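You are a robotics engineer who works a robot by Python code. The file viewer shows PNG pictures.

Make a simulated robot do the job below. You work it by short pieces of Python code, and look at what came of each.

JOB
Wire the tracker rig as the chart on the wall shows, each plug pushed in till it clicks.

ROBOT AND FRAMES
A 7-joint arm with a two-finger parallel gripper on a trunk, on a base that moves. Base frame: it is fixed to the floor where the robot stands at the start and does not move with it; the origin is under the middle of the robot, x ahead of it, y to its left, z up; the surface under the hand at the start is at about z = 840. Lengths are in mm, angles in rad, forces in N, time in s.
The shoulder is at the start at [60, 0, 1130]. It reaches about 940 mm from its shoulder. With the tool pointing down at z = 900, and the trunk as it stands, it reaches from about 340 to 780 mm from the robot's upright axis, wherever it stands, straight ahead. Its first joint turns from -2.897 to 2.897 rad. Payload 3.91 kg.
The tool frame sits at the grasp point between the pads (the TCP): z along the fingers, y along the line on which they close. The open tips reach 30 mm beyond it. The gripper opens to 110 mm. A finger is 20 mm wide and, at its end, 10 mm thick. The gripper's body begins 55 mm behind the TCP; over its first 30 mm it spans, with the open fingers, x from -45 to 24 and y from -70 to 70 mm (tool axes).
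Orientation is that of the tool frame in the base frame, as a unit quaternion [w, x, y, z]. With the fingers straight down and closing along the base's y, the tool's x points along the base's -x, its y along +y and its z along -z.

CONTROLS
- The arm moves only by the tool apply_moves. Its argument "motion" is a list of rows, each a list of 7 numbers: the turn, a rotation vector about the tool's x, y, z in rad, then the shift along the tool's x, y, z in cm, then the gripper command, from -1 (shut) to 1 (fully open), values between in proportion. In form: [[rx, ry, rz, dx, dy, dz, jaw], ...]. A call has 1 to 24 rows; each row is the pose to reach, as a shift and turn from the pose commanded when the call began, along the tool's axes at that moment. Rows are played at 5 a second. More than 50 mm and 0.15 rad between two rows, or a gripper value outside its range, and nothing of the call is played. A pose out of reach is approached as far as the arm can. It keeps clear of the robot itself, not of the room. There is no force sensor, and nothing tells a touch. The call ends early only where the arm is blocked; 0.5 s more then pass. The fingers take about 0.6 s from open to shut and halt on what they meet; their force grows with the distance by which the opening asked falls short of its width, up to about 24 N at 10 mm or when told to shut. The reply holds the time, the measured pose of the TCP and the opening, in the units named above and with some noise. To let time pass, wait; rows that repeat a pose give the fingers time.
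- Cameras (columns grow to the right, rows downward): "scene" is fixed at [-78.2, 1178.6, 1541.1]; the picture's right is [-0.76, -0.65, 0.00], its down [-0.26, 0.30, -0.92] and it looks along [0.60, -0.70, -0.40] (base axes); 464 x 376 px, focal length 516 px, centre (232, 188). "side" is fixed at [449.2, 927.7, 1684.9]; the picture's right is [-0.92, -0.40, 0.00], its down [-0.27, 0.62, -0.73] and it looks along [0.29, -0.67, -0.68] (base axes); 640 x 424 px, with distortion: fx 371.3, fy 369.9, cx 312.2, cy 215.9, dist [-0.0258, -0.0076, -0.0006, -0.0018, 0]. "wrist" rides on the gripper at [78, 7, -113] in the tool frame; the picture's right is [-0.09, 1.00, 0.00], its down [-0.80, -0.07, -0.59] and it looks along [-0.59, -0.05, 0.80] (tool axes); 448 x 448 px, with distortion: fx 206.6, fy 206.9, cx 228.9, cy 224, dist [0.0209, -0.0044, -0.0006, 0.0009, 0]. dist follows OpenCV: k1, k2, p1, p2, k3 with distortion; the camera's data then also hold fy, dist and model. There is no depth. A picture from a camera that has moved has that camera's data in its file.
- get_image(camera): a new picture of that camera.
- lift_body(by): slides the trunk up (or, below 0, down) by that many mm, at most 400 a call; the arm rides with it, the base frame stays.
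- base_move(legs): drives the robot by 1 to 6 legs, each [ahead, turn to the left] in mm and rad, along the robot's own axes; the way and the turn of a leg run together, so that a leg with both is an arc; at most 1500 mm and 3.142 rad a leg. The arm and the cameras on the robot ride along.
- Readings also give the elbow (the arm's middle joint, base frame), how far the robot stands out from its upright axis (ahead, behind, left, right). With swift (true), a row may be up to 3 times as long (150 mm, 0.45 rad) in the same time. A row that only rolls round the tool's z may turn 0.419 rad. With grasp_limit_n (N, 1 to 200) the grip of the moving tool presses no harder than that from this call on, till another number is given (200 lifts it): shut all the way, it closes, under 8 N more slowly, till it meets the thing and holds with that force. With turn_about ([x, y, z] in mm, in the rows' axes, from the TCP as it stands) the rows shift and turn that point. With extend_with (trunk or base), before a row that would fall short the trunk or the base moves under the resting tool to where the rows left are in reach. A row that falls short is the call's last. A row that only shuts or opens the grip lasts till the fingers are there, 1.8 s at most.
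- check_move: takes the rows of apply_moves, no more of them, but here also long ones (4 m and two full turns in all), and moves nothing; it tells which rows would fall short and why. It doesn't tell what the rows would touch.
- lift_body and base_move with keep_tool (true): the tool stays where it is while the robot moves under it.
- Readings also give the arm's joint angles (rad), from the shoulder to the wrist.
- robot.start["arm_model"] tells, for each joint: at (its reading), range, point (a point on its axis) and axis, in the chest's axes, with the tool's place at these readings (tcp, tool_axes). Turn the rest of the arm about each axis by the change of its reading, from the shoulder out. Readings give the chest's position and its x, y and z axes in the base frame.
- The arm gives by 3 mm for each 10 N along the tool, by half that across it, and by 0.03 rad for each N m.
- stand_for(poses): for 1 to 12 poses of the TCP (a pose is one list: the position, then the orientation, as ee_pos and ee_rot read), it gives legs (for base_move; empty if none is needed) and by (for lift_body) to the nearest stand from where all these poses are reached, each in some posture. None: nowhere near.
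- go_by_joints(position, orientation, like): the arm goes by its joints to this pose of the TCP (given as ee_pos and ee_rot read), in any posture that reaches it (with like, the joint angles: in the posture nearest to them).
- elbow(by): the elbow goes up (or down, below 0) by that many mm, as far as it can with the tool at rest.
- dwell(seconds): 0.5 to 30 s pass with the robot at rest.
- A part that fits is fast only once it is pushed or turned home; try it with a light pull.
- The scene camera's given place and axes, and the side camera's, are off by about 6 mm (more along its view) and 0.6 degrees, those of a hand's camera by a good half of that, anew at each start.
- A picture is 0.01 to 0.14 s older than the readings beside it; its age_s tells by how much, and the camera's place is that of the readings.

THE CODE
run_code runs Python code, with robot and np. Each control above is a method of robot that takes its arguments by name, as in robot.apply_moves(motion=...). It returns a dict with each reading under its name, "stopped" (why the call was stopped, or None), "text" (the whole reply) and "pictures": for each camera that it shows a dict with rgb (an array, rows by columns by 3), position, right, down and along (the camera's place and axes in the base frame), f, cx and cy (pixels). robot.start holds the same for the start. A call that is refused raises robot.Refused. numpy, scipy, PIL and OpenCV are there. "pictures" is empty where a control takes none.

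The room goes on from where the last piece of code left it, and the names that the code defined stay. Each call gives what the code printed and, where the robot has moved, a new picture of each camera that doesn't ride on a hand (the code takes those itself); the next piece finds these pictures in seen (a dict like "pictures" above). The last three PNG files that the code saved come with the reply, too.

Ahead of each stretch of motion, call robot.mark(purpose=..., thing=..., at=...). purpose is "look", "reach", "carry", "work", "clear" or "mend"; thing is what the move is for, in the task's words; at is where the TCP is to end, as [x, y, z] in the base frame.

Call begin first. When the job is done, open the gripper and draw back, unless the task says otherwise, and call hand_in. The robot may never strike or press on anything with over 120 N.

Request:
begin()

```text
The code runs in /workdir/runs/start0.
t: 0.0
ee_pos: [403.2, 86.4, 1197.1]
ee_rot: [0.001, -0.001, 1.0, 0.0]
gripper_width: 109.8
joint angles: [-0.098, -0.051, 0.143, 2.044, 0.009, 1.148, 0.237]
elbow: [79.5, 7.7, 1512.5]
trunk travel left (down, up): [-575.0, 35.0]
robot x, y, heading: [-2.8, -3.3, 0.002]
stands out: [451.0, 250.0, 259.0, 258.0]
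chest position: [-0.1, 0.6, 1129.1]
chest axes: [[1.0, 0.0, 0.0], [0.0, 1.0, -0.0001], [0.0, 0.0001, 1.0]]
at 0 s; pictures: scene, side
```

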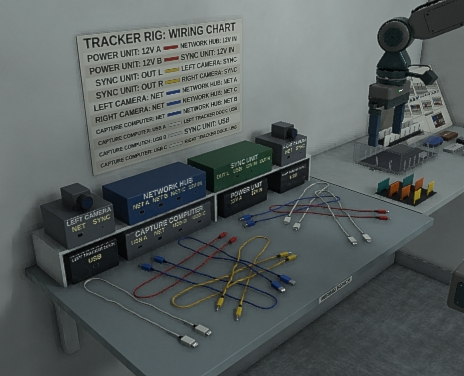

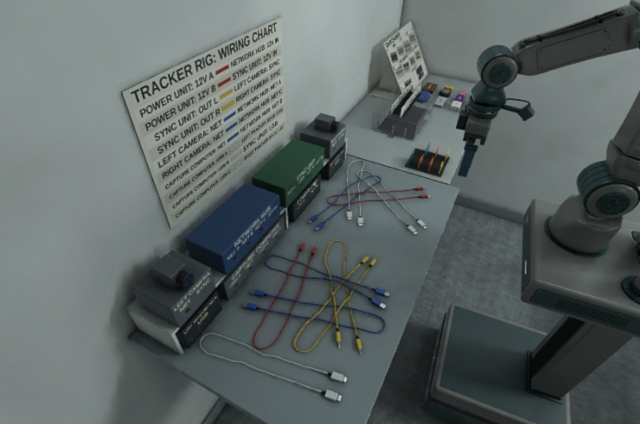

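```python
import numpy as np, cv2, os
from PIL import Image
print(robot.start.keys())
print(robot.start['text'])
print(robot.start['arm_model'])
P=robot.start['pictures']
for k,v in P.items():
    print(k,{a:(b if a!='rgb' else b.shape) for a,b in v.items()})
w=robot.get_image(camera='wrist')
print(w.keys()); print(w['text'])
v=w['pictures']['wrist']
print({a:(b if a!='rgb' else b.shape) for a,b in v.items()})
def save(rgb,name,s=2,crop=None):
    im=Image.fromarray(rgb)
    if crop: im=im.crop(crop)
    im=im.resize((int(im.width*s),int(im.height*s)),Image.LANCZOS); im.save(name)
save(v['rgb'],'w0.png',2)
save(P['scene']['rgb'],'s0.png',3)
save(P['side']['rgb'],'d0.png',2.5)
```

```text
dict_keys(['stopped', 'text', 't', 'ee_pos', 'ee_rot', 'gripper_width', 'joint angles', 'elbow', 'trunk travel left (down, up)', 'robot x, y, heading', 'stands out', 'chest position', 'chest axes', 'pictures', 'arm_model'])
t: 0.0
ee_pos: [403.2, 86.4, 1197.1]
ee_rot: [0.001, -0.001, 1.0, 0.0]
gripper_width: 109.8
joint angles: [-0.098, -0.051, 0.143, 2.044, 0.009, 1.148, 0.237]
elbow: [79.5, 7.7, 1512.5]
trunk travel left (down, up): [-575.0, 35.0]
robot x, y, heading: [-2.8, -3.3, 0.002]
stands out: [451.0, 250.0, 259.0, 258.0]
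chest position: [-0.1, 0.6, 1129.1]
chest axes: [[1.0, 0.0, 0.0], [0.0, 1.0, -0.0001], [0.0, 0.0001, 1.0]]
{'at': [-0.09721, -0.05096, 0.14277, 2.04413, 0.00785, 1.1479, 0.23649], 'range': [[-2.86234, 2.86234], [-1.46608, 2.05949], [-2.56563, 2.56563], [0.03491, 2.56563], [-2.86234, 2.86234], [-2.00713, 2.00713], [-3.00197, 3.00197]], 'point': [[60.0, -0.1, -159.9], [60.0, -0.1, 0.1], [54.2, -0.7, 113.9], [77.4, 7.0, 381.5], [191.7, 34.8, 370.0], [402.7, 85.7, 272.3], [402.7, 85.7, 202.3]], 'axis': [[0.0, 0.0001, -1.0], [-0.0971, 0.9953, 0.0001], [-0.0507, -0.005, 0.9987], [-0.2376, 0.9713, -0.0072], [0.8865, 0.2138, -0.4103], [-0.2344, 0.9721, 0.0001], [0.0001, 0.0001, -1.0]], 'slides': [False, False, False, False, False, False, False], 'tcp': [402.7, 85.7, 67.3], 'tool_axes': [[-1.0, -0.0001, -0.0001], [-0.0001, 1.0, 0.0001], [0.0001, 0.0001, -1.0]]}
scene {'position': array([ -78.2, 1178.6, 1541.1]), 'right': array([-0.7607, -0.6491,  0.    ]), 'down': array([-0.2584,  0.3028, -0.9174]), 'along': array([ 0.5955, -0.6979, -0.398 ]), 'f': 516.5, 'cx': 232.0, 'cy': 188.0, 'age_s': 0.045, 'rgb': (376, 464, 3)}
wrist {'position': array([ 324.7,   92.7, 1310. ]), 'right': array([8.88e-02, 9.96e-01, 6.00e-04]), 'down': array([ 0.8012, -0.0718,  0.594 ]), 'along': array([ 0.5917, -0.0524, -0.8045]), 'f': 206.6, 'cx': 228.9, 'cy': 224.0, 'fy': 206.9, 'dist': array([ 0.0209, -0.0044, -0.0006,  0.0009,  0.    ]), 'model': 'radial', 'age_s': 0.045, 'rgb': (448, 448, 3)}
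side {'position': array([ 449.2,  927.7, 1684.9]), 'right': array([-0.9169, -0.3991,  0.    ]), 'down': array([-0.2707,  0.622 , -0.7347]), 'along': array([ 0.2932, -0.6736, -0.6784]), 'f': 371.3, 'cx': 312.2, 'cy': 215.9, 'fy': 369.9, 'dist': array([-0.0258, -0.0076, -0.0006, -0.0018,  0.    ]), 'model': 'radial', 'age_s': 0.042, 'rgb': (424, 640, 3)}
dict_keys(['stopped', 'text', 'taken', 'pictures'])
taken
{'position': array([ 324.7,   92.7, 1310. ]), 'right': array([8.88e-02, 9.96e-01, 6.00e-04]), 'down': array([ 0.8012, -0.0718,  0.594 ]), 'along': array([ 0.5917, -0.0524, -0.8045]), 'f': 206.6, 'cx': 228.9, 'cy': 224.0, 'fy': 206.9, 'dist': array([ 0.0209, -0.0044, -0.0006,  0.0009,  0.    ]), 'model': 'radial', 'age_s': 0.045, 'rgb': (448, 448, 3)}
at 0 s; pictures: w0.png, s0.png, d0.png
```

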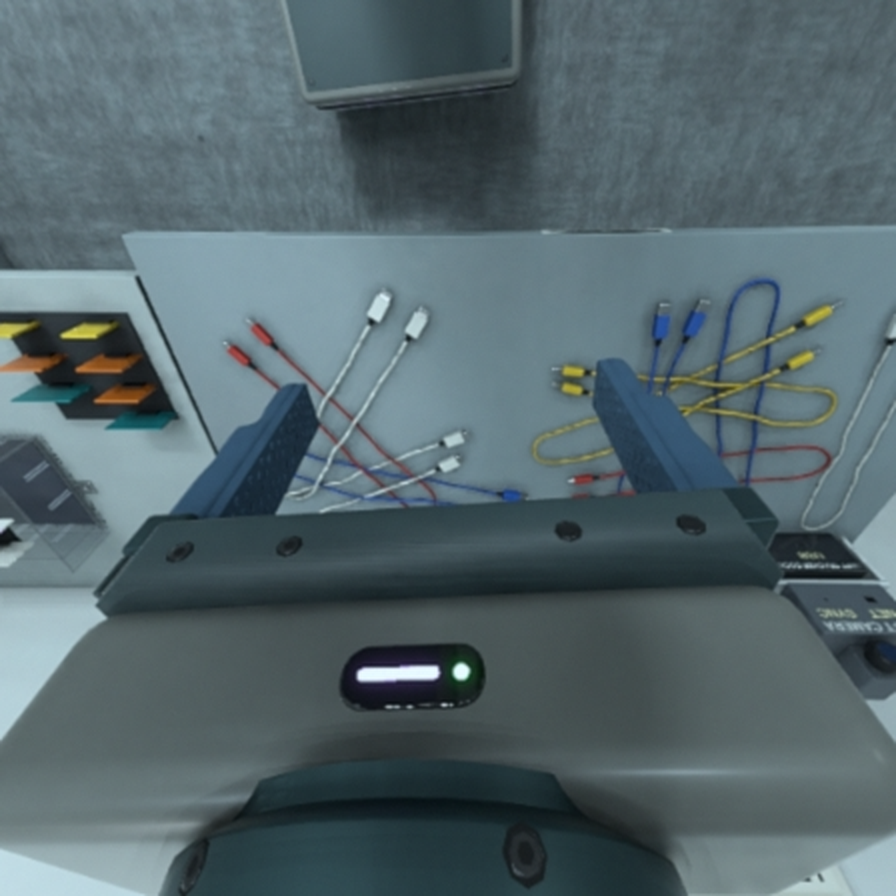

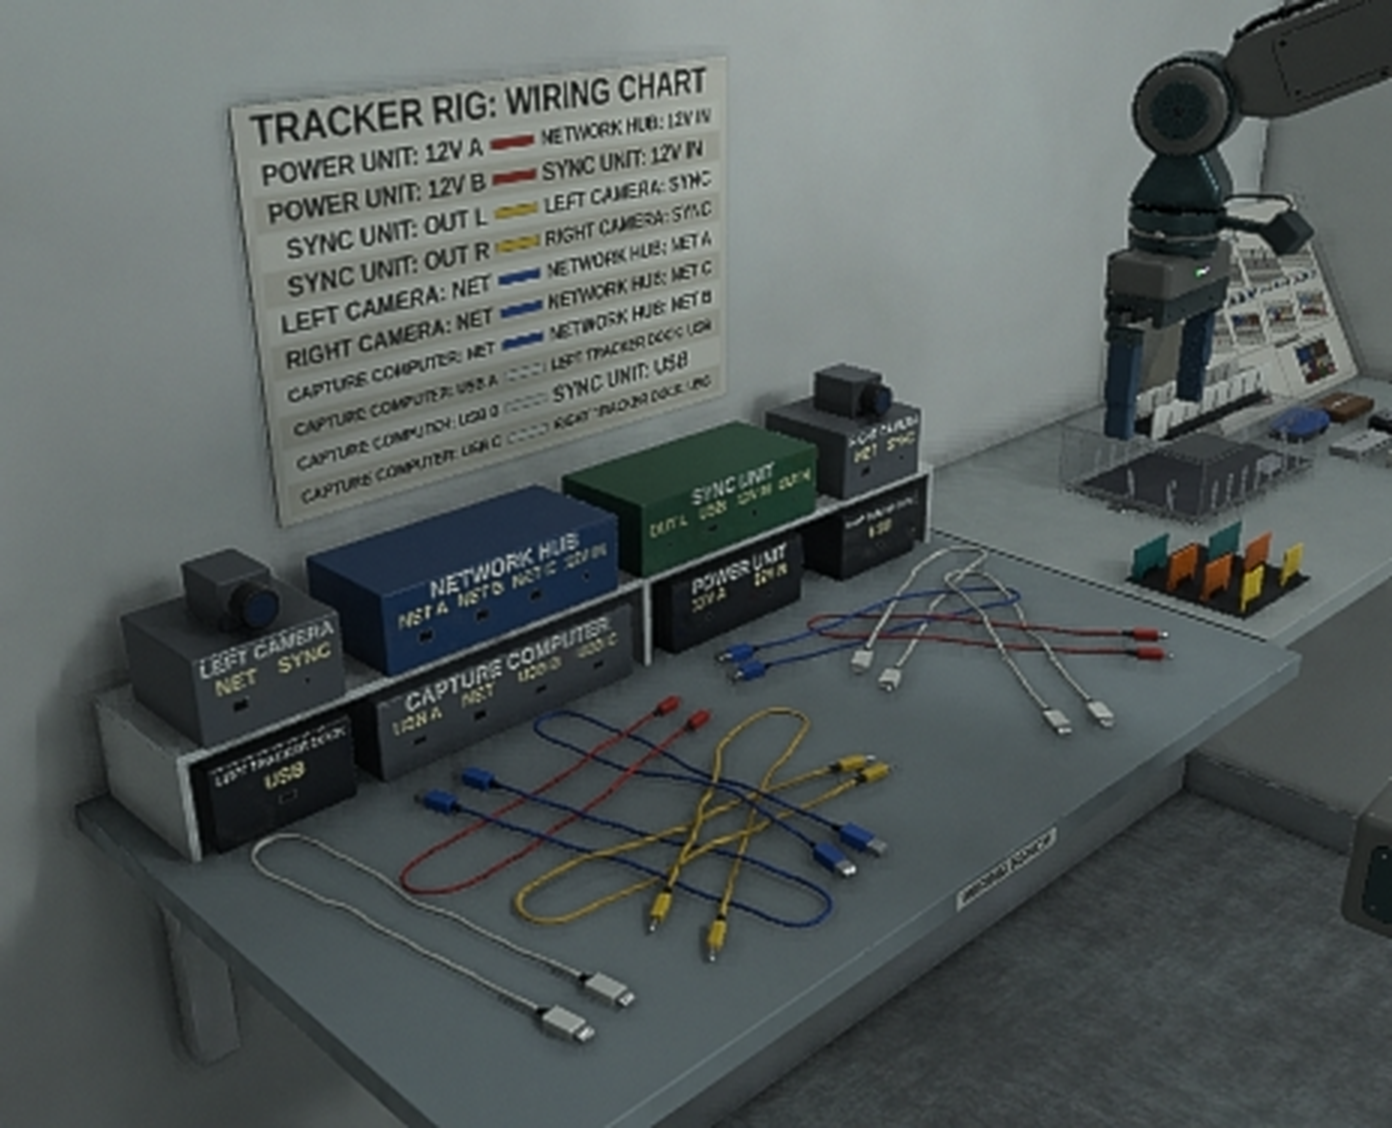

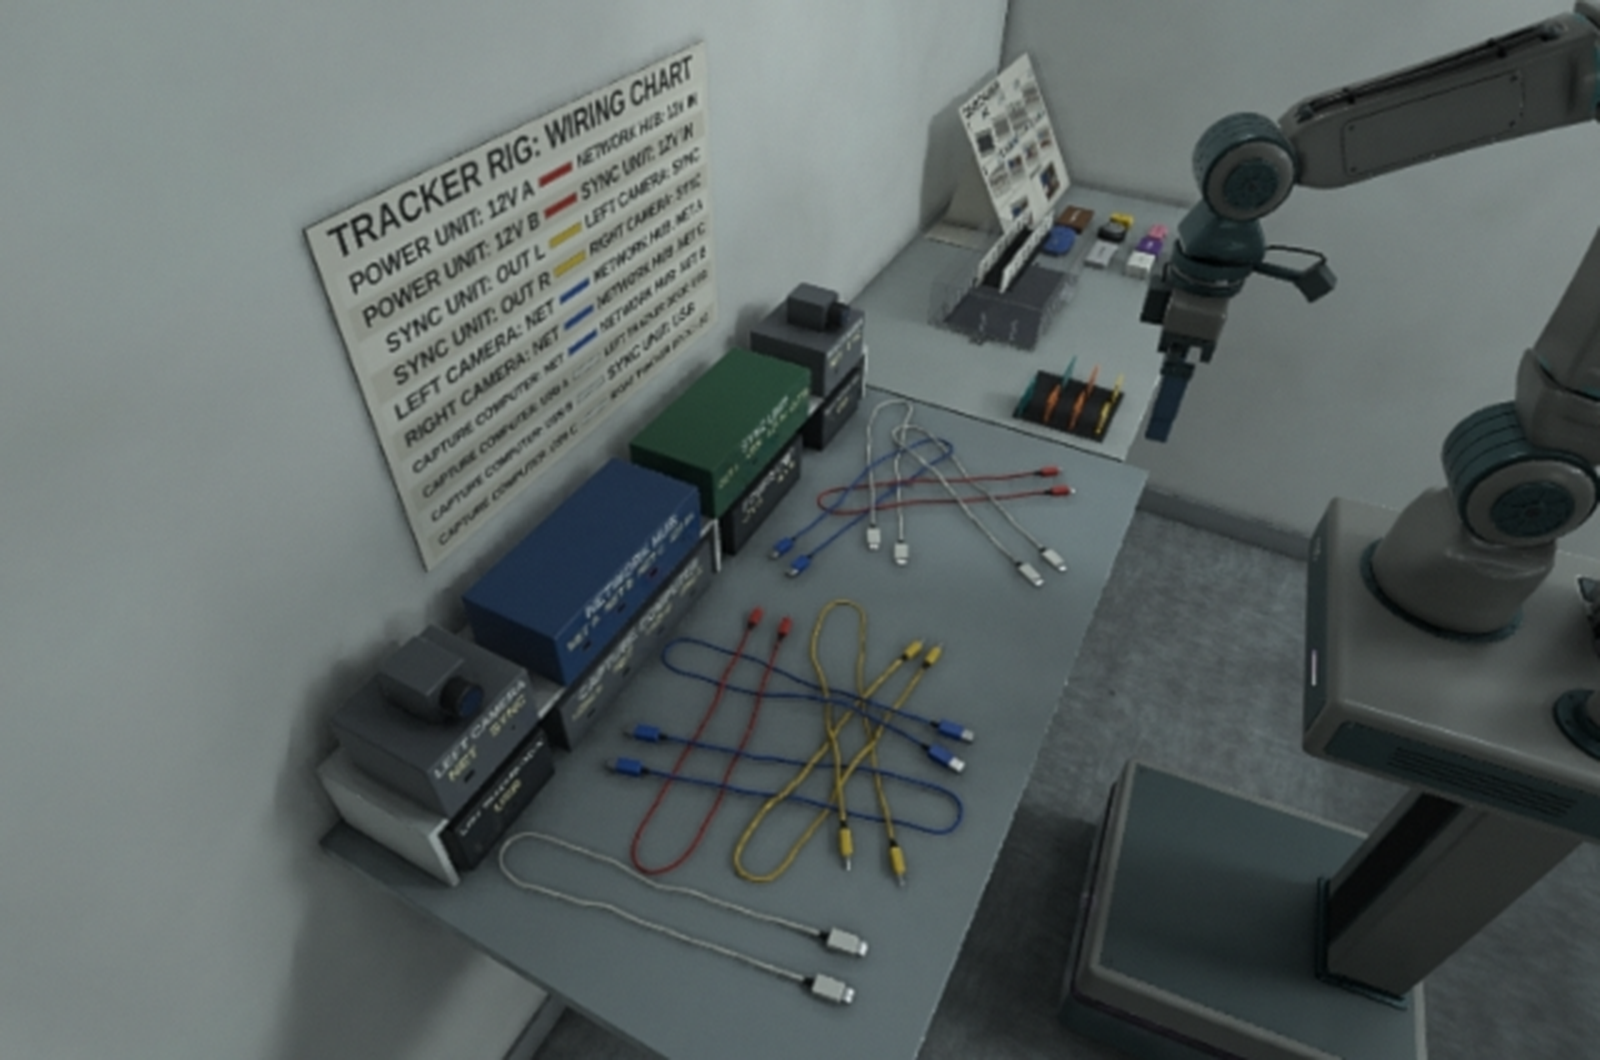

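```python
import time
def grab(cam,n=6):
    ims=[];v=None
    for i in range(n):
        v=robot.get_image(camera=cam)['pictures'][cam]
        ims.append(v['rgb'].astype(np.float32))
    v=dict(v); v['f32']=np.mean(ims,0); v['rgb']=np.clip(v['f32']+0.5,0,255).astype(np.uint8); v['sd']=np.std(ims,0).mean()
    return v
t0=time.time()
S0=grab('scene',16); D0=grab('side',16); W0=grab('wrist',16)
print(time.time()-t0,S0['sd'],D0['sd'],W0['sd'])
def view(v,name,crop=None,s=4,gain=1.0,gamma=1.0,grid=None):
    a=v['f32'] if isinstance(v,dict) and 'f32' in v else (v['rgb'] if isinstance(v,dict) else v).astype(np.float32)
    x0=y0=0
    if crop: x0,y0,x1,y1=[int(c) for c in crop]; x0=max(x0,0); y0=max(y0,0); a=a[y0:y1,x0:x1]
    a=cv2.resize(a,None,fx=s,fy=s,interpolation=cv2.INTER_CUBIC)
    a=np.clip(a*gain/255,0,1)**gamma*255
    a=np.ascontiguousarray(a.astype(np.uint8))
    if grid:
        H,Wd=a.shape[:2]
        for gx in range((x0//grid+1)*grid,x0+int(Wd/s),grid):
            X=int((gx-x0+0.5)*s); cv2.line(a,(X,0),(X,8),(255,255,0),1); cv2.putText(a,str(gx),(X-12,20),0,0.4,(255,255,0),1)
        for gy in range((y0//grid+1)*grid,y0+int(H/s),grid):
            Y=int((gy-y0+0.5)*s); cv2.line(a,(0,Y),(8,Y),(255,255,0),1); cv2.putText(a,str(gy),(10,Y+4),0,0.4,(255,255,0),1)
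    if name: Image.fromarray(a).save(name)
    return a
view(S0,'a.png',(70,10,250,180),7,1.3)
view(S0,'b.png',(25,160,225,295),7,1.6,0.8,10)
view(S0,'c.png',(180,115,330,235),9,1.6,0.8,10)
```

```text
12.838695287704468 0.7289739 0.72904676 4.8316813
at 0 s; pictures: a.png, b.png, c.png
```

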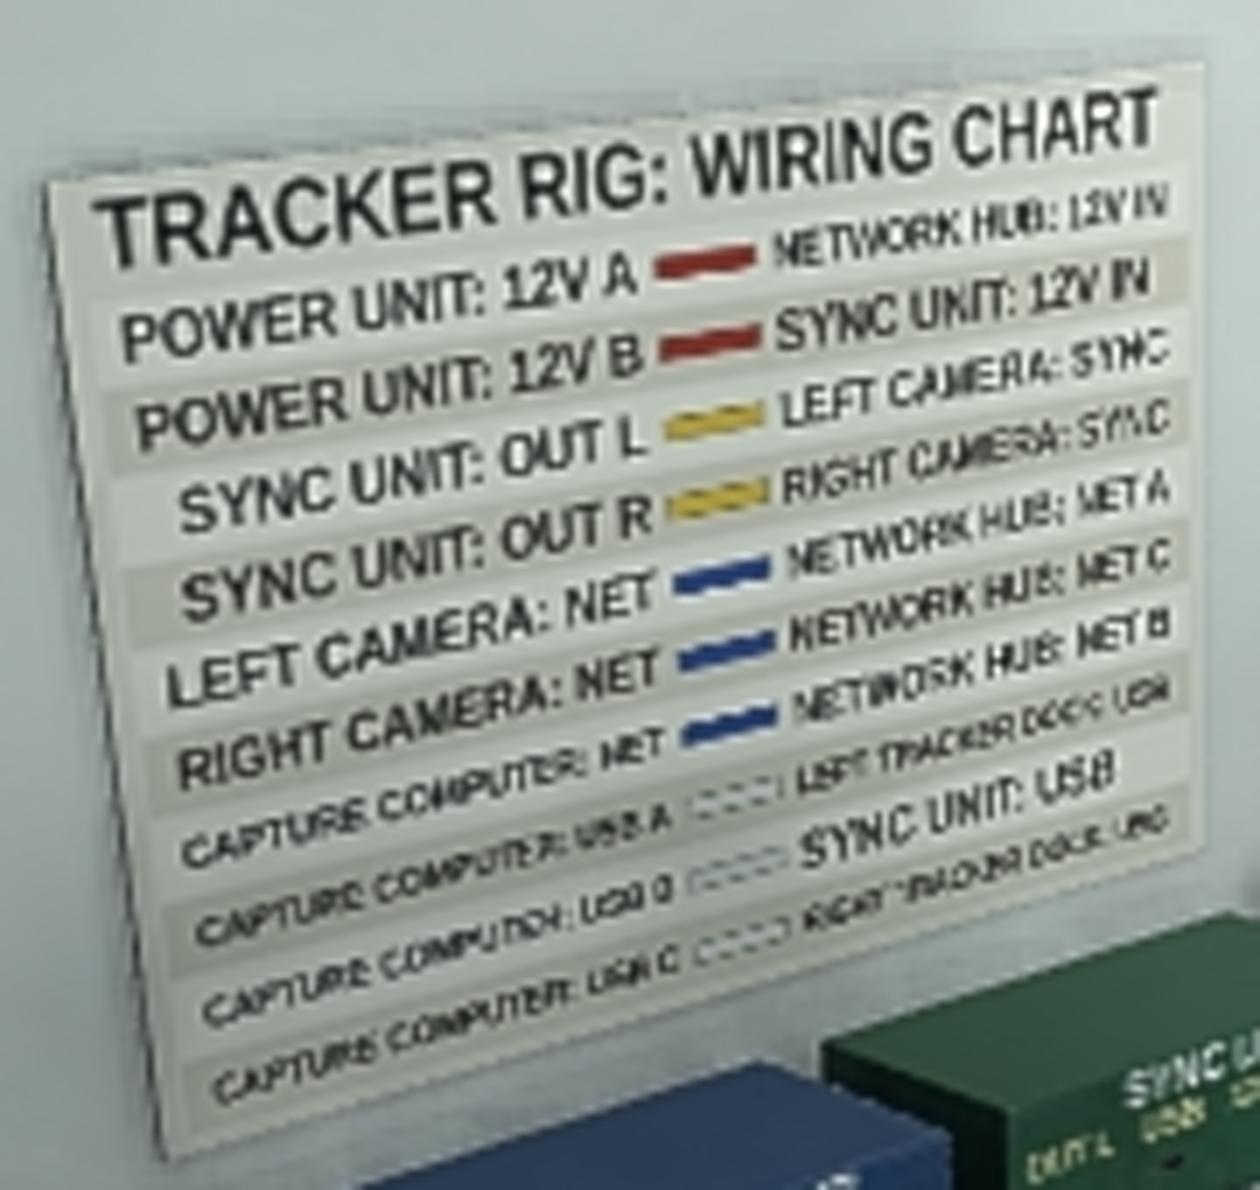

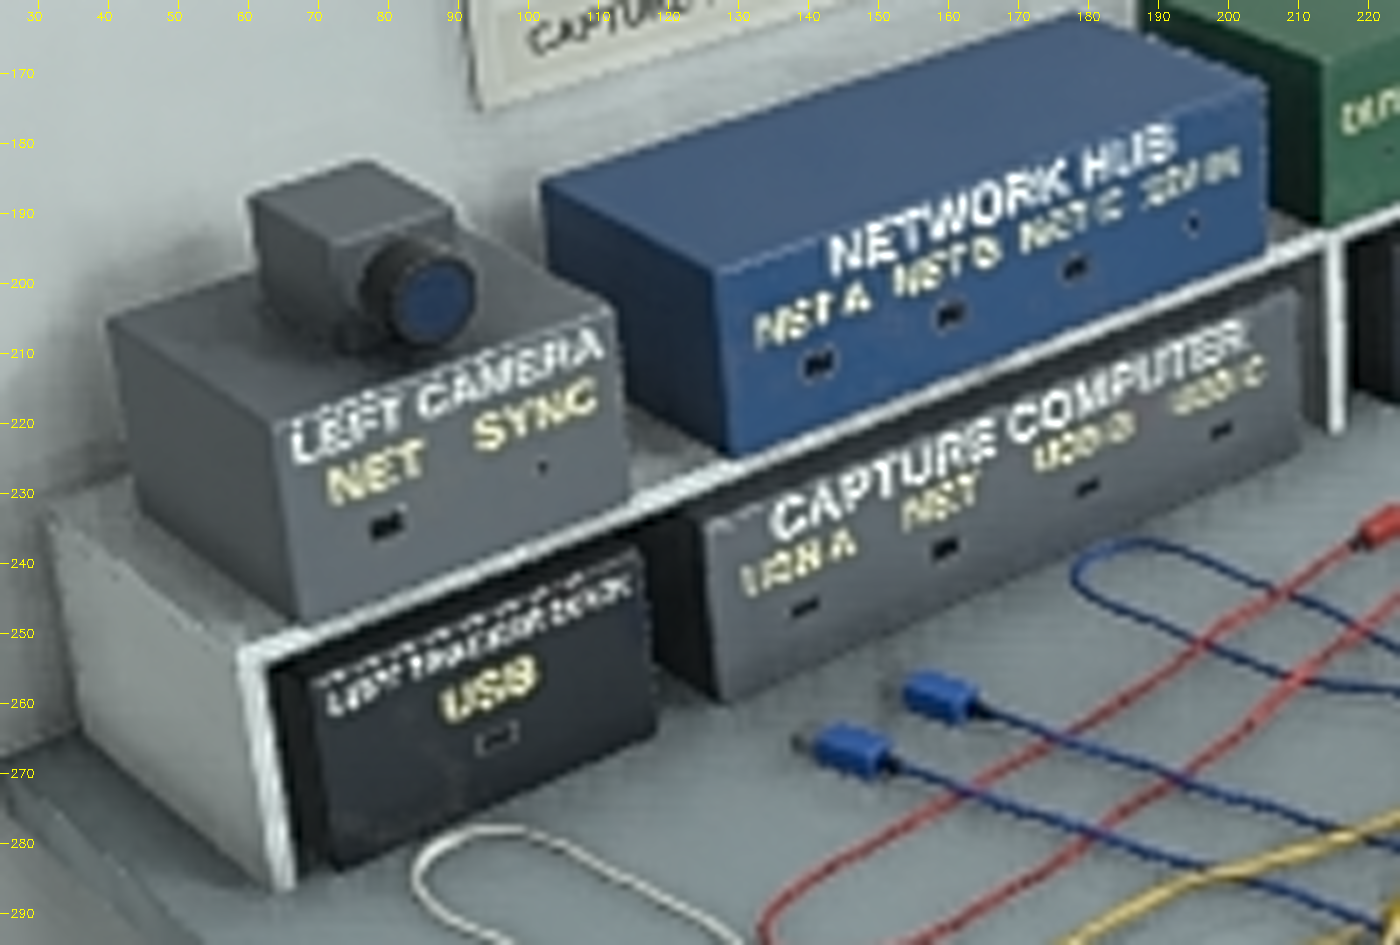

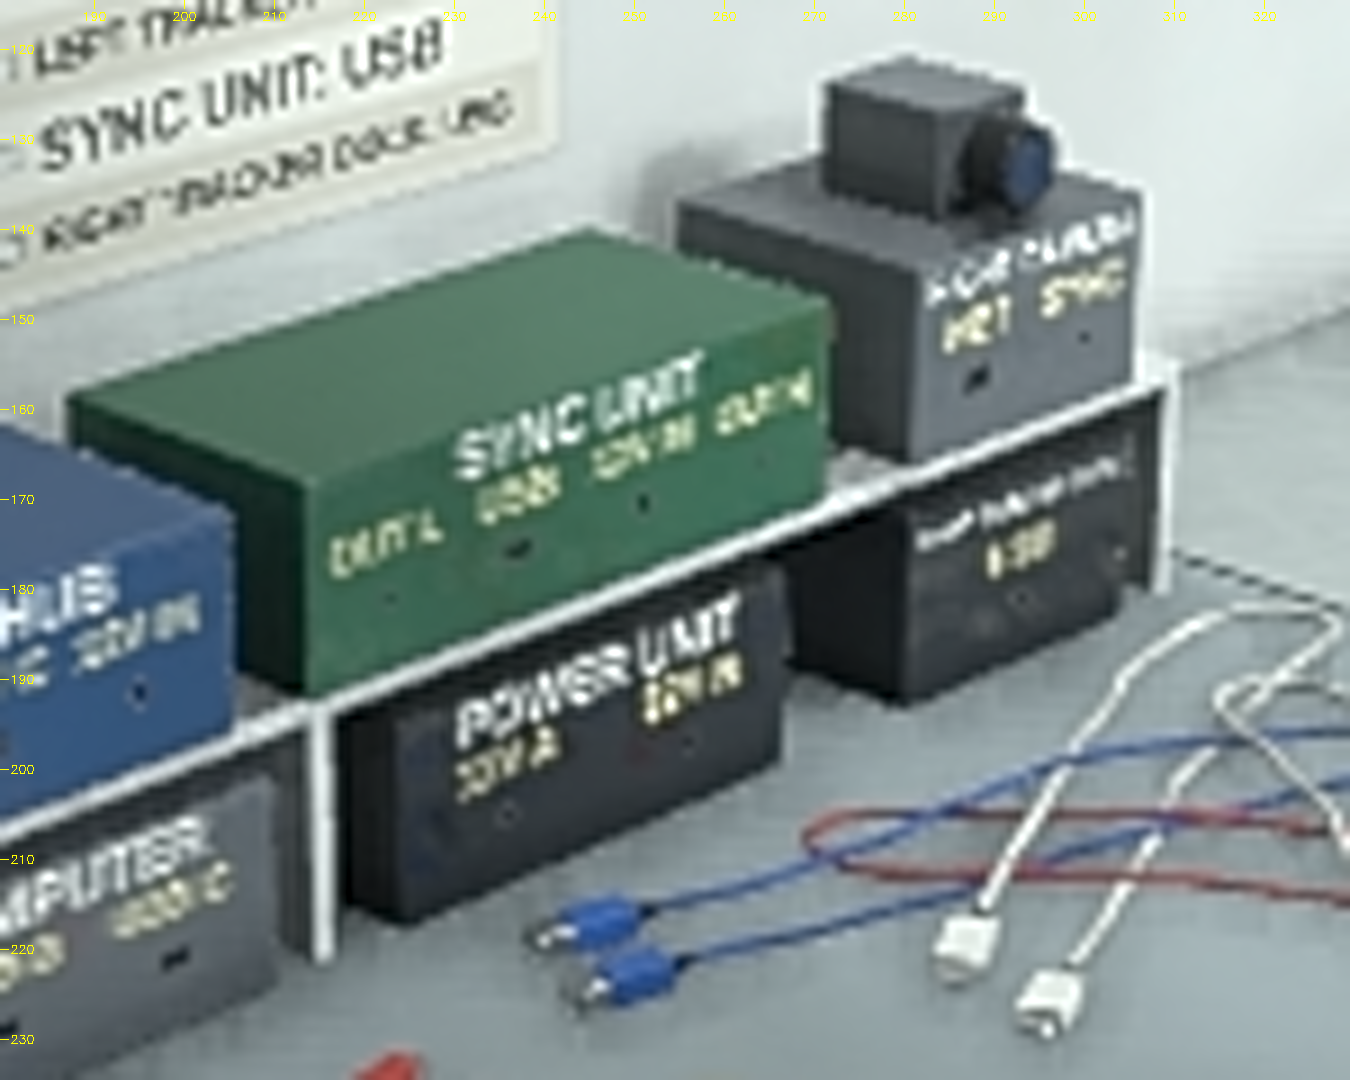

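```python
from scipy.spatial.transform import Rotation as Rot
from scipy.optimize import least_squares
def camR(v):
    R=np.array([v['right'],v['down'],v['along']],float).T
    U,_,Vt=np.linalg.svd(R); return U@Vt
def Kd(v):
    return np.array([[v['f'],0,v['cx']],[0,v.get('fy',v['f']),v['cy']],[0,0,1.]]), np.array(v.get('dist',np.zeros(5)),float)
def proj(v,X):
    X=np.asarray(X,float); R=camR(v); c=(X-v['position'])@R
    K,d=Kd(v); x=c[...,0]/c[...,2]; y=c[...,1]/c[...,2]; r2=x*x+y*y
    g=1+d[0]*r2+d[1]*r2*r2+d[4]*r2**3
    xd=x*g+2*d[2]*x*y+d[3]*(r2+2*x*x); yd=y*g+d[2]*(r2+2*y*y)+2*d[3]*x*y
    return np.stack([K[0,0]*xd+K[0,2],K[1,1]*yd+K[1,2]],-1)
def ray(v,uv):
    K,d=Kd(v); p=cv2.undistortPointsIter(np.array(uv,float).reshape(-1,1,2),K,d,None,None,(3,50,1e-9)).reshape(-1,2)
    r=np.c_[p,np.ones(len(p))]@camR(v).T; r/=np.linalg.norm(r,axis=1)[:,None]
    return r if np.ndim(uv)>1 else r[0]
def onplane(v,uv,ax,val):
    r=ray(v,uv); t=(val-v['position'][ax])/r[...,ax]; return v['position']+r*np.asarray(t)[...,None]
def tri(obs):
    A=np.zeros((3,3));b=np.zeros(3)
    for v,uv in obs:
        r=ray(v,uv); M=np.eye(3)-np.outer(r,r); A+=M; b+=M@v['position']
    X=np.linalg.solve(A,b); return X,[np.round(proj(v,X)-uv,1) for v,uv in obs]
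view(D0,'a.png',(120,215,300,360),7,1.6,0.8,10)
view(D0,'b.png',(240,105,400,240),8,1.6,0.8,10)
view(W0,'c.png',(250,125,448,350),6,1.0,1,10)
```

```text
at 0 s; pictures: a.png, b.png, c.png
```

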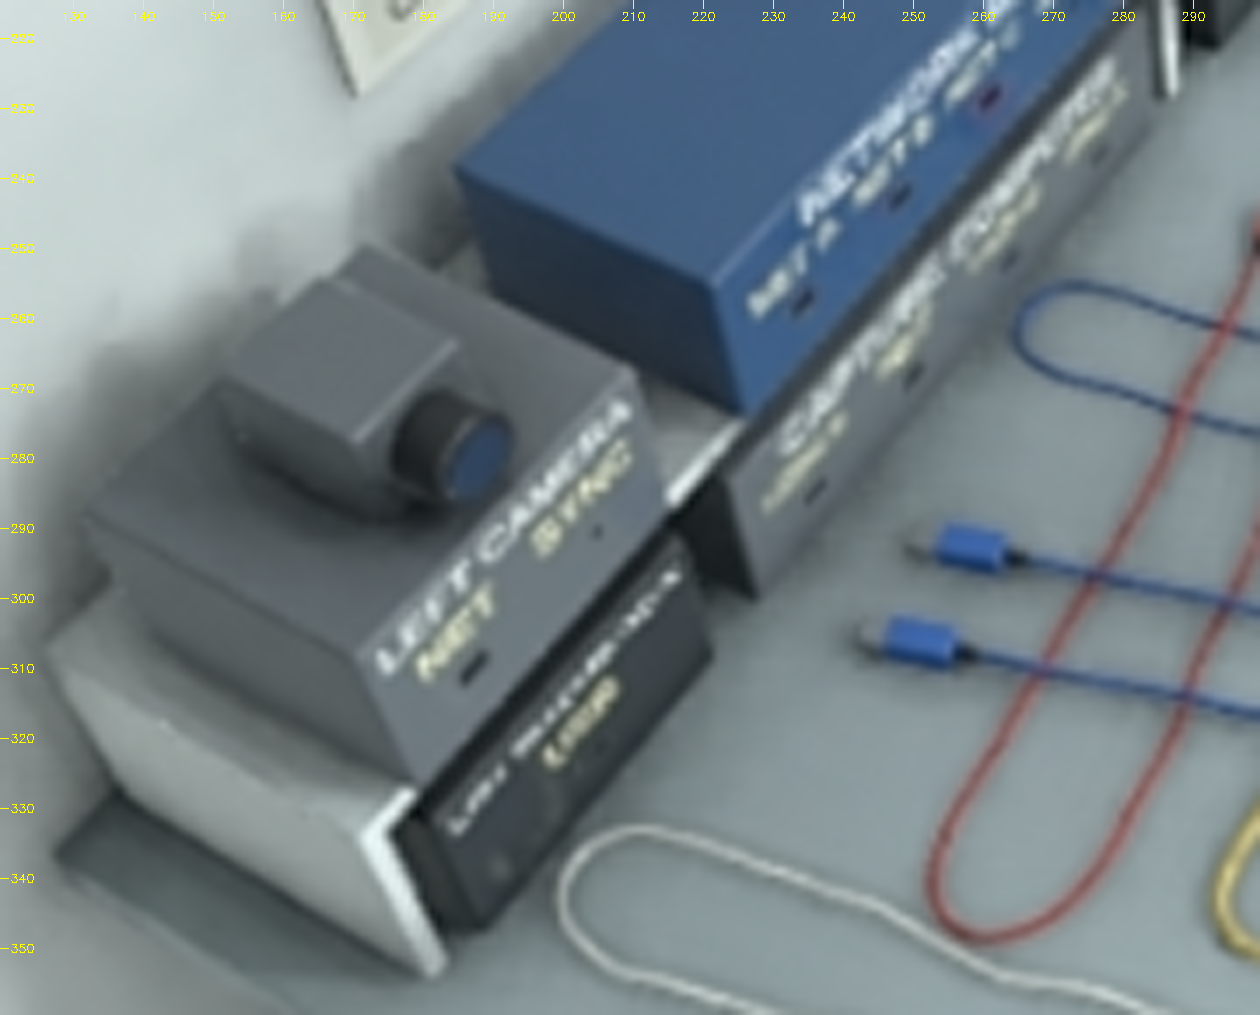

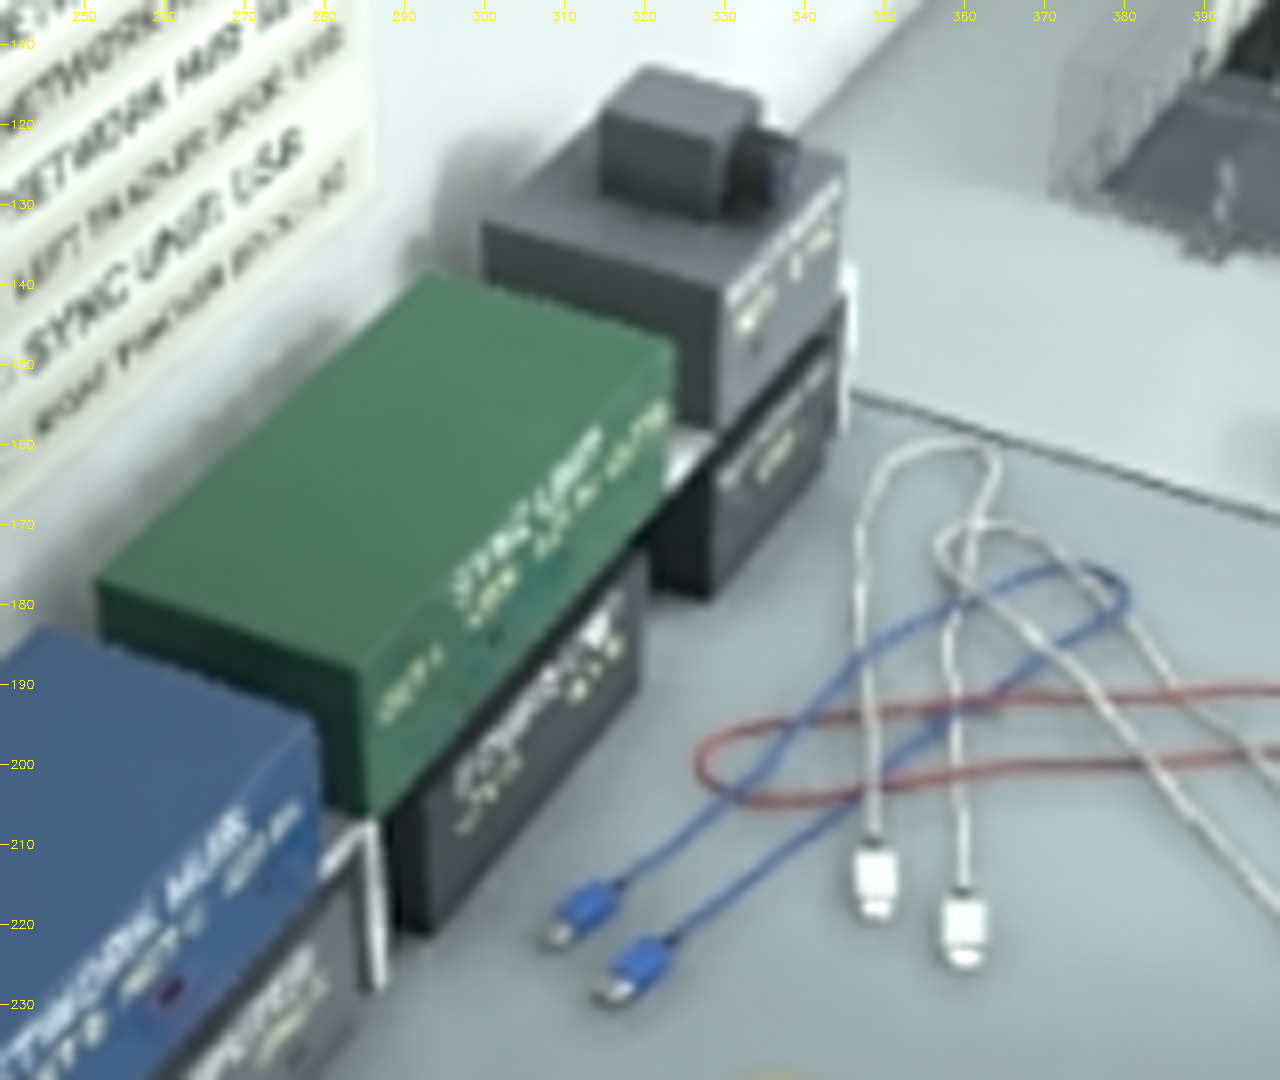

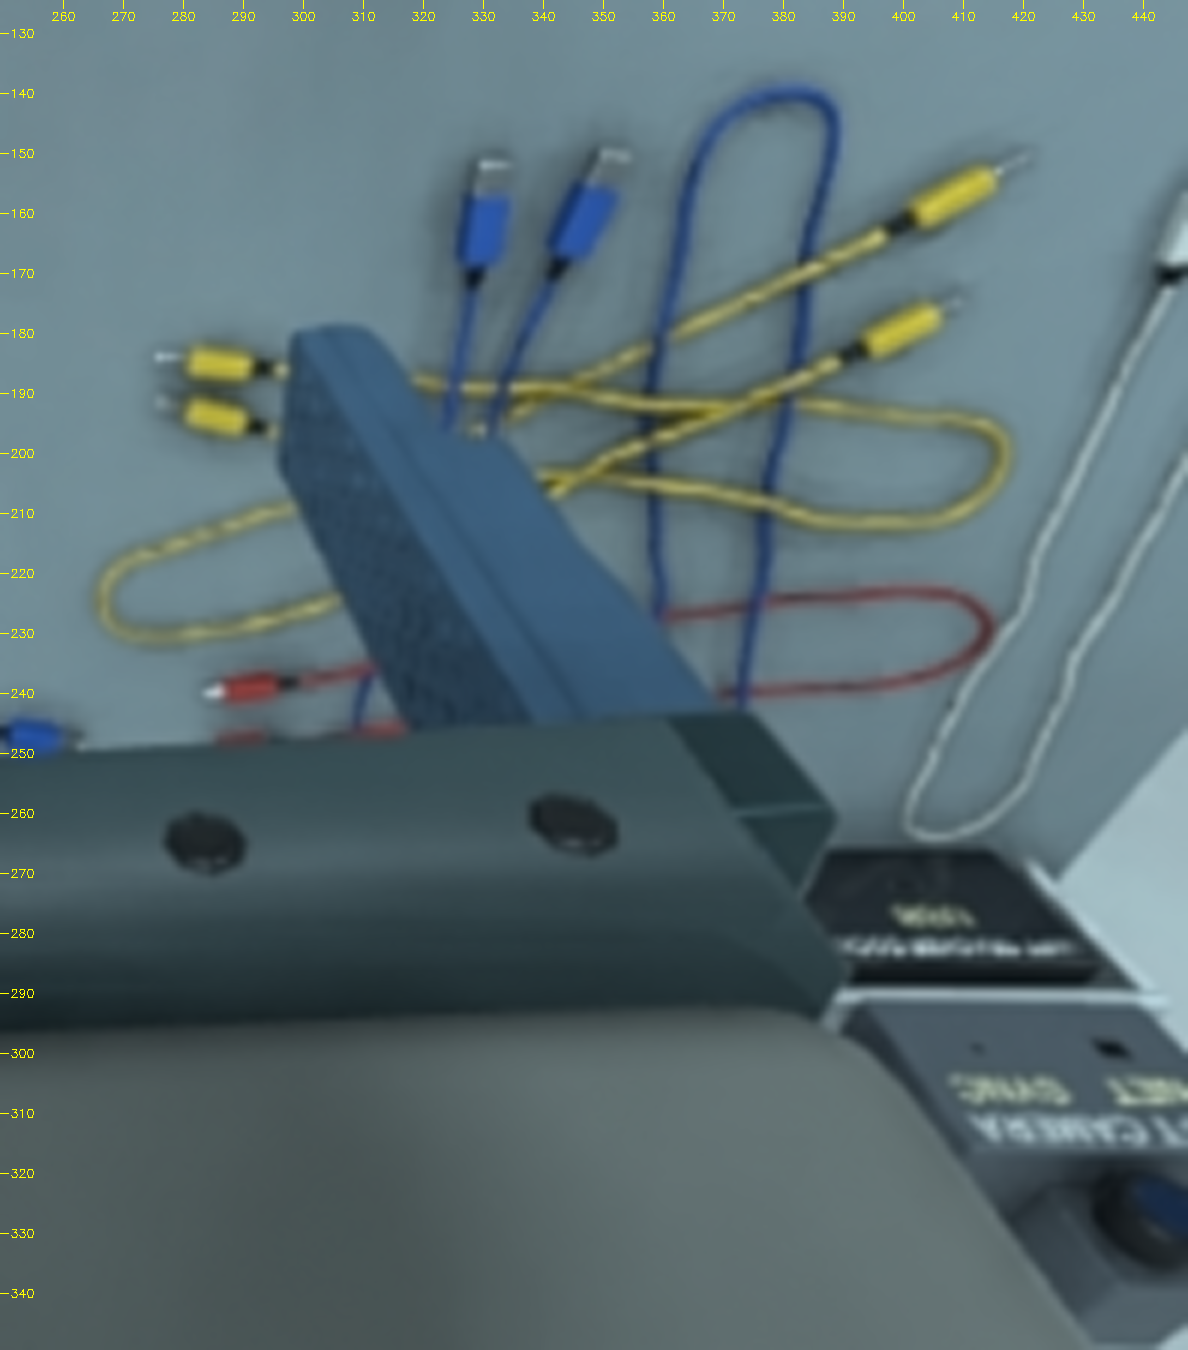

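```python
def px(x,y,x0,y0,s): return np.array([x0+x/s-0.5,y0+y/s-0.5])
sb=lambda x,y:px(x,y,25,160,7); sc=lambda x,y:px(x,y,180,115,9)
da=lambda x,y:px(x,y,120,215,7); db=lambda x,y:px(x,y,240,105,8); wc=lambda x,y:px(x,y,250,125,6)
F={
'LCnet':[(S0,sb(386,526)),(D0,da(473,668)),(W0,wc(1110,1048))],
'LCsync':[(S0,sb(543,467)),(D0,da(597,532)),(W0,wc(978,1049))],
'HA':[(S0,sb(819,363)),(D0,da(802,301))],
'HB':[(S0,sb(951,315)),(D0,da(898,196))],
'HC':[(S0,sb(1076,268)),(D0,da(989,98))],
'H12':[(S0,sb(1193,224)),(D0,db(268,882))],
'CA':[(S0,sb(805,606)),(D0,da(815,491))],
'CN':[(S0,sb(945,549)),(D0,da(913,373))],
'CB':[(S0,sb(1088,487)),(D0,da(1009,259))],
'CC':[(S0,sb(1222,430)),(D0,da(1101,155))],
'SU':[(S0,sc(517,549)),(D0,db(494,638))],
'S12':[(S0,sc(643,502)),(D0,db(565,556))],
'RCnet':[(S0,sc(977,378)),(D0,db(757,346))],
'hubTL':[(S0,sb(716,270)),(D0,da(712,285))],
'hubBL':[(S0,sb(730,458)),(D0,da(746,415))],
'hubTLb':[(S0,sb(541,183)),(D0,da(455,168))],
'capBL':[(S0,sb(724,702)),(D0,da(756,598))],
'LDbr':[(S0,sb(657,735)),(D0,da(714,655)),(W0,wc(828,850))],
'LDbl':[(S0,sb(336,868)),(D0,da(484,930)),(W0,wc(992,850))],
'syncTL':[(S0,sc(308,482)),(D0,db(362,668))],
'syncTR':[(S0,sc(828,298)),(D0,db(674,345))],
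'RCTL':[(S0,sc(918,270)),(D0,db(722,288))],
'RCTR':[(S0,sc(1143,192)),(D0,db(846,157))],
'PBL':[(S0,sc(408,924)),(D0,db(428,935))],
'RDbl':[(S0,sc(906,706)),(D0,db(711,600))],
}
for k,o in F.items():
    X,e=tri(o); print(k,np.round(X,1),e)
view(S0,'a.png',(70,215,320,355),6,1.5,0.9,10)
view(D0,'b.png',(190,230,400,410),7,1.4,0.9,10)
view(W0,'c.png',(100,130,280,270),7,1.0,1,10)
```

```text
LCnet [884.6 609.  966.2] [array([-3.8, -0.9]), array([ 3.8, -0. ]), array([-1.1, -0.1])]
LCsync [879.4 549.4 966.7] [array([-3.6, -1.1]), array([3.5, 0.1]), array([-1.2, -0.2])]
HA [887.3 418.9 949.6] [array([-2.5,  1. ]), array([ 2.1, -1.6])]
HB [883.4 356.5 947.8] [array([-2.3,  1. ]), array([ 2. , -1.5])]
HC [878.2 294.8 947.6] [array([-2.1,  1. ]), array([ 1.8, -1.4])]
H12 [875.  230.1 946.2] [array([-1.5,  0.8]), array([ 1.2, -1.1])]
CA [886.2 435.8 854.1] [array([-2.6,  1. ]), array([ 2.2, -1.6])]
CN [883.8 366.5 850.2] [array([-2.2,  1. ]), array([ 1.8, -1.4])]
CB [878.4 294.4 849.9] [array([-2.2,  1.1]), array([ 1.8, -1.4])]
CC [871.  223.6 850.4] [array([-2.1,  1.1]), array([ 1.7, -1.4])]
SU [859.9  63.1 946.8] [array([-1.5,  1. ]), array([ 1.2, -1.2])]
S12 [857.3  -2.3 944.9] [array([-1.4,  1. ]), array([ 1.2, -1.1])]
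RCnet [ 843.1 -187.2  943.6] [array([-0.9,  0.8]), array([ 0.7, -0.8])]
hubTL [ 888.6  460.8 1001.8] [array([-2.6,  1. ]), array([ 2.4, -1.6])]
hubBL [891.  459.1 925.2] [array([-2.2,  0.8]), array([ 1.9, -1.4])]
hubTLb [1009.2  448.1  998.3] [array([-2.6,  0.8]), array([ 2.4, -1.5])]
capBL [894.2 472.2 825.6] [array([-3.,  1.]), array([ 2.5, -1.7])]
LDbr [858.8 531.8 866.6] [array([-4.8, -3.4]), array([5.1, 3.4]), array([-2.6,  0.6])]
LDbl [888.7 641.9 846.6] [array([-3.5, -0.9]), array([3.6, 0.3]), array([-1. ,  0.3])]
syncTL [869.5 156.8 996.5] [array([-1.7,  1.1]), array([ 1.4, -1.3])]
syncTR [846.9 -94.3 997.9] [array([-1.3,  1.1]), array([ 1.1, -1.1])]
RCTL [ 847.5 -151.3  993.9] [array([-1.1,  0.9]), array([ 0.9, -1. ])]
RCTR [ 837.8 -286.6  992.7] [array([-1. ,  0.9]), array([ 0.8, -1. ])]
PBL [869.7 111.3 819.7] [array([-2. ,  1.2]), array([ 1.6, -1.4])]
RDbl [ 848.4 -155.3  818. ] [array([-1.2,  0.9]), array([ 0.9, -0.9])]
at 0 s; pictures: a.png, b.png, c.png
```

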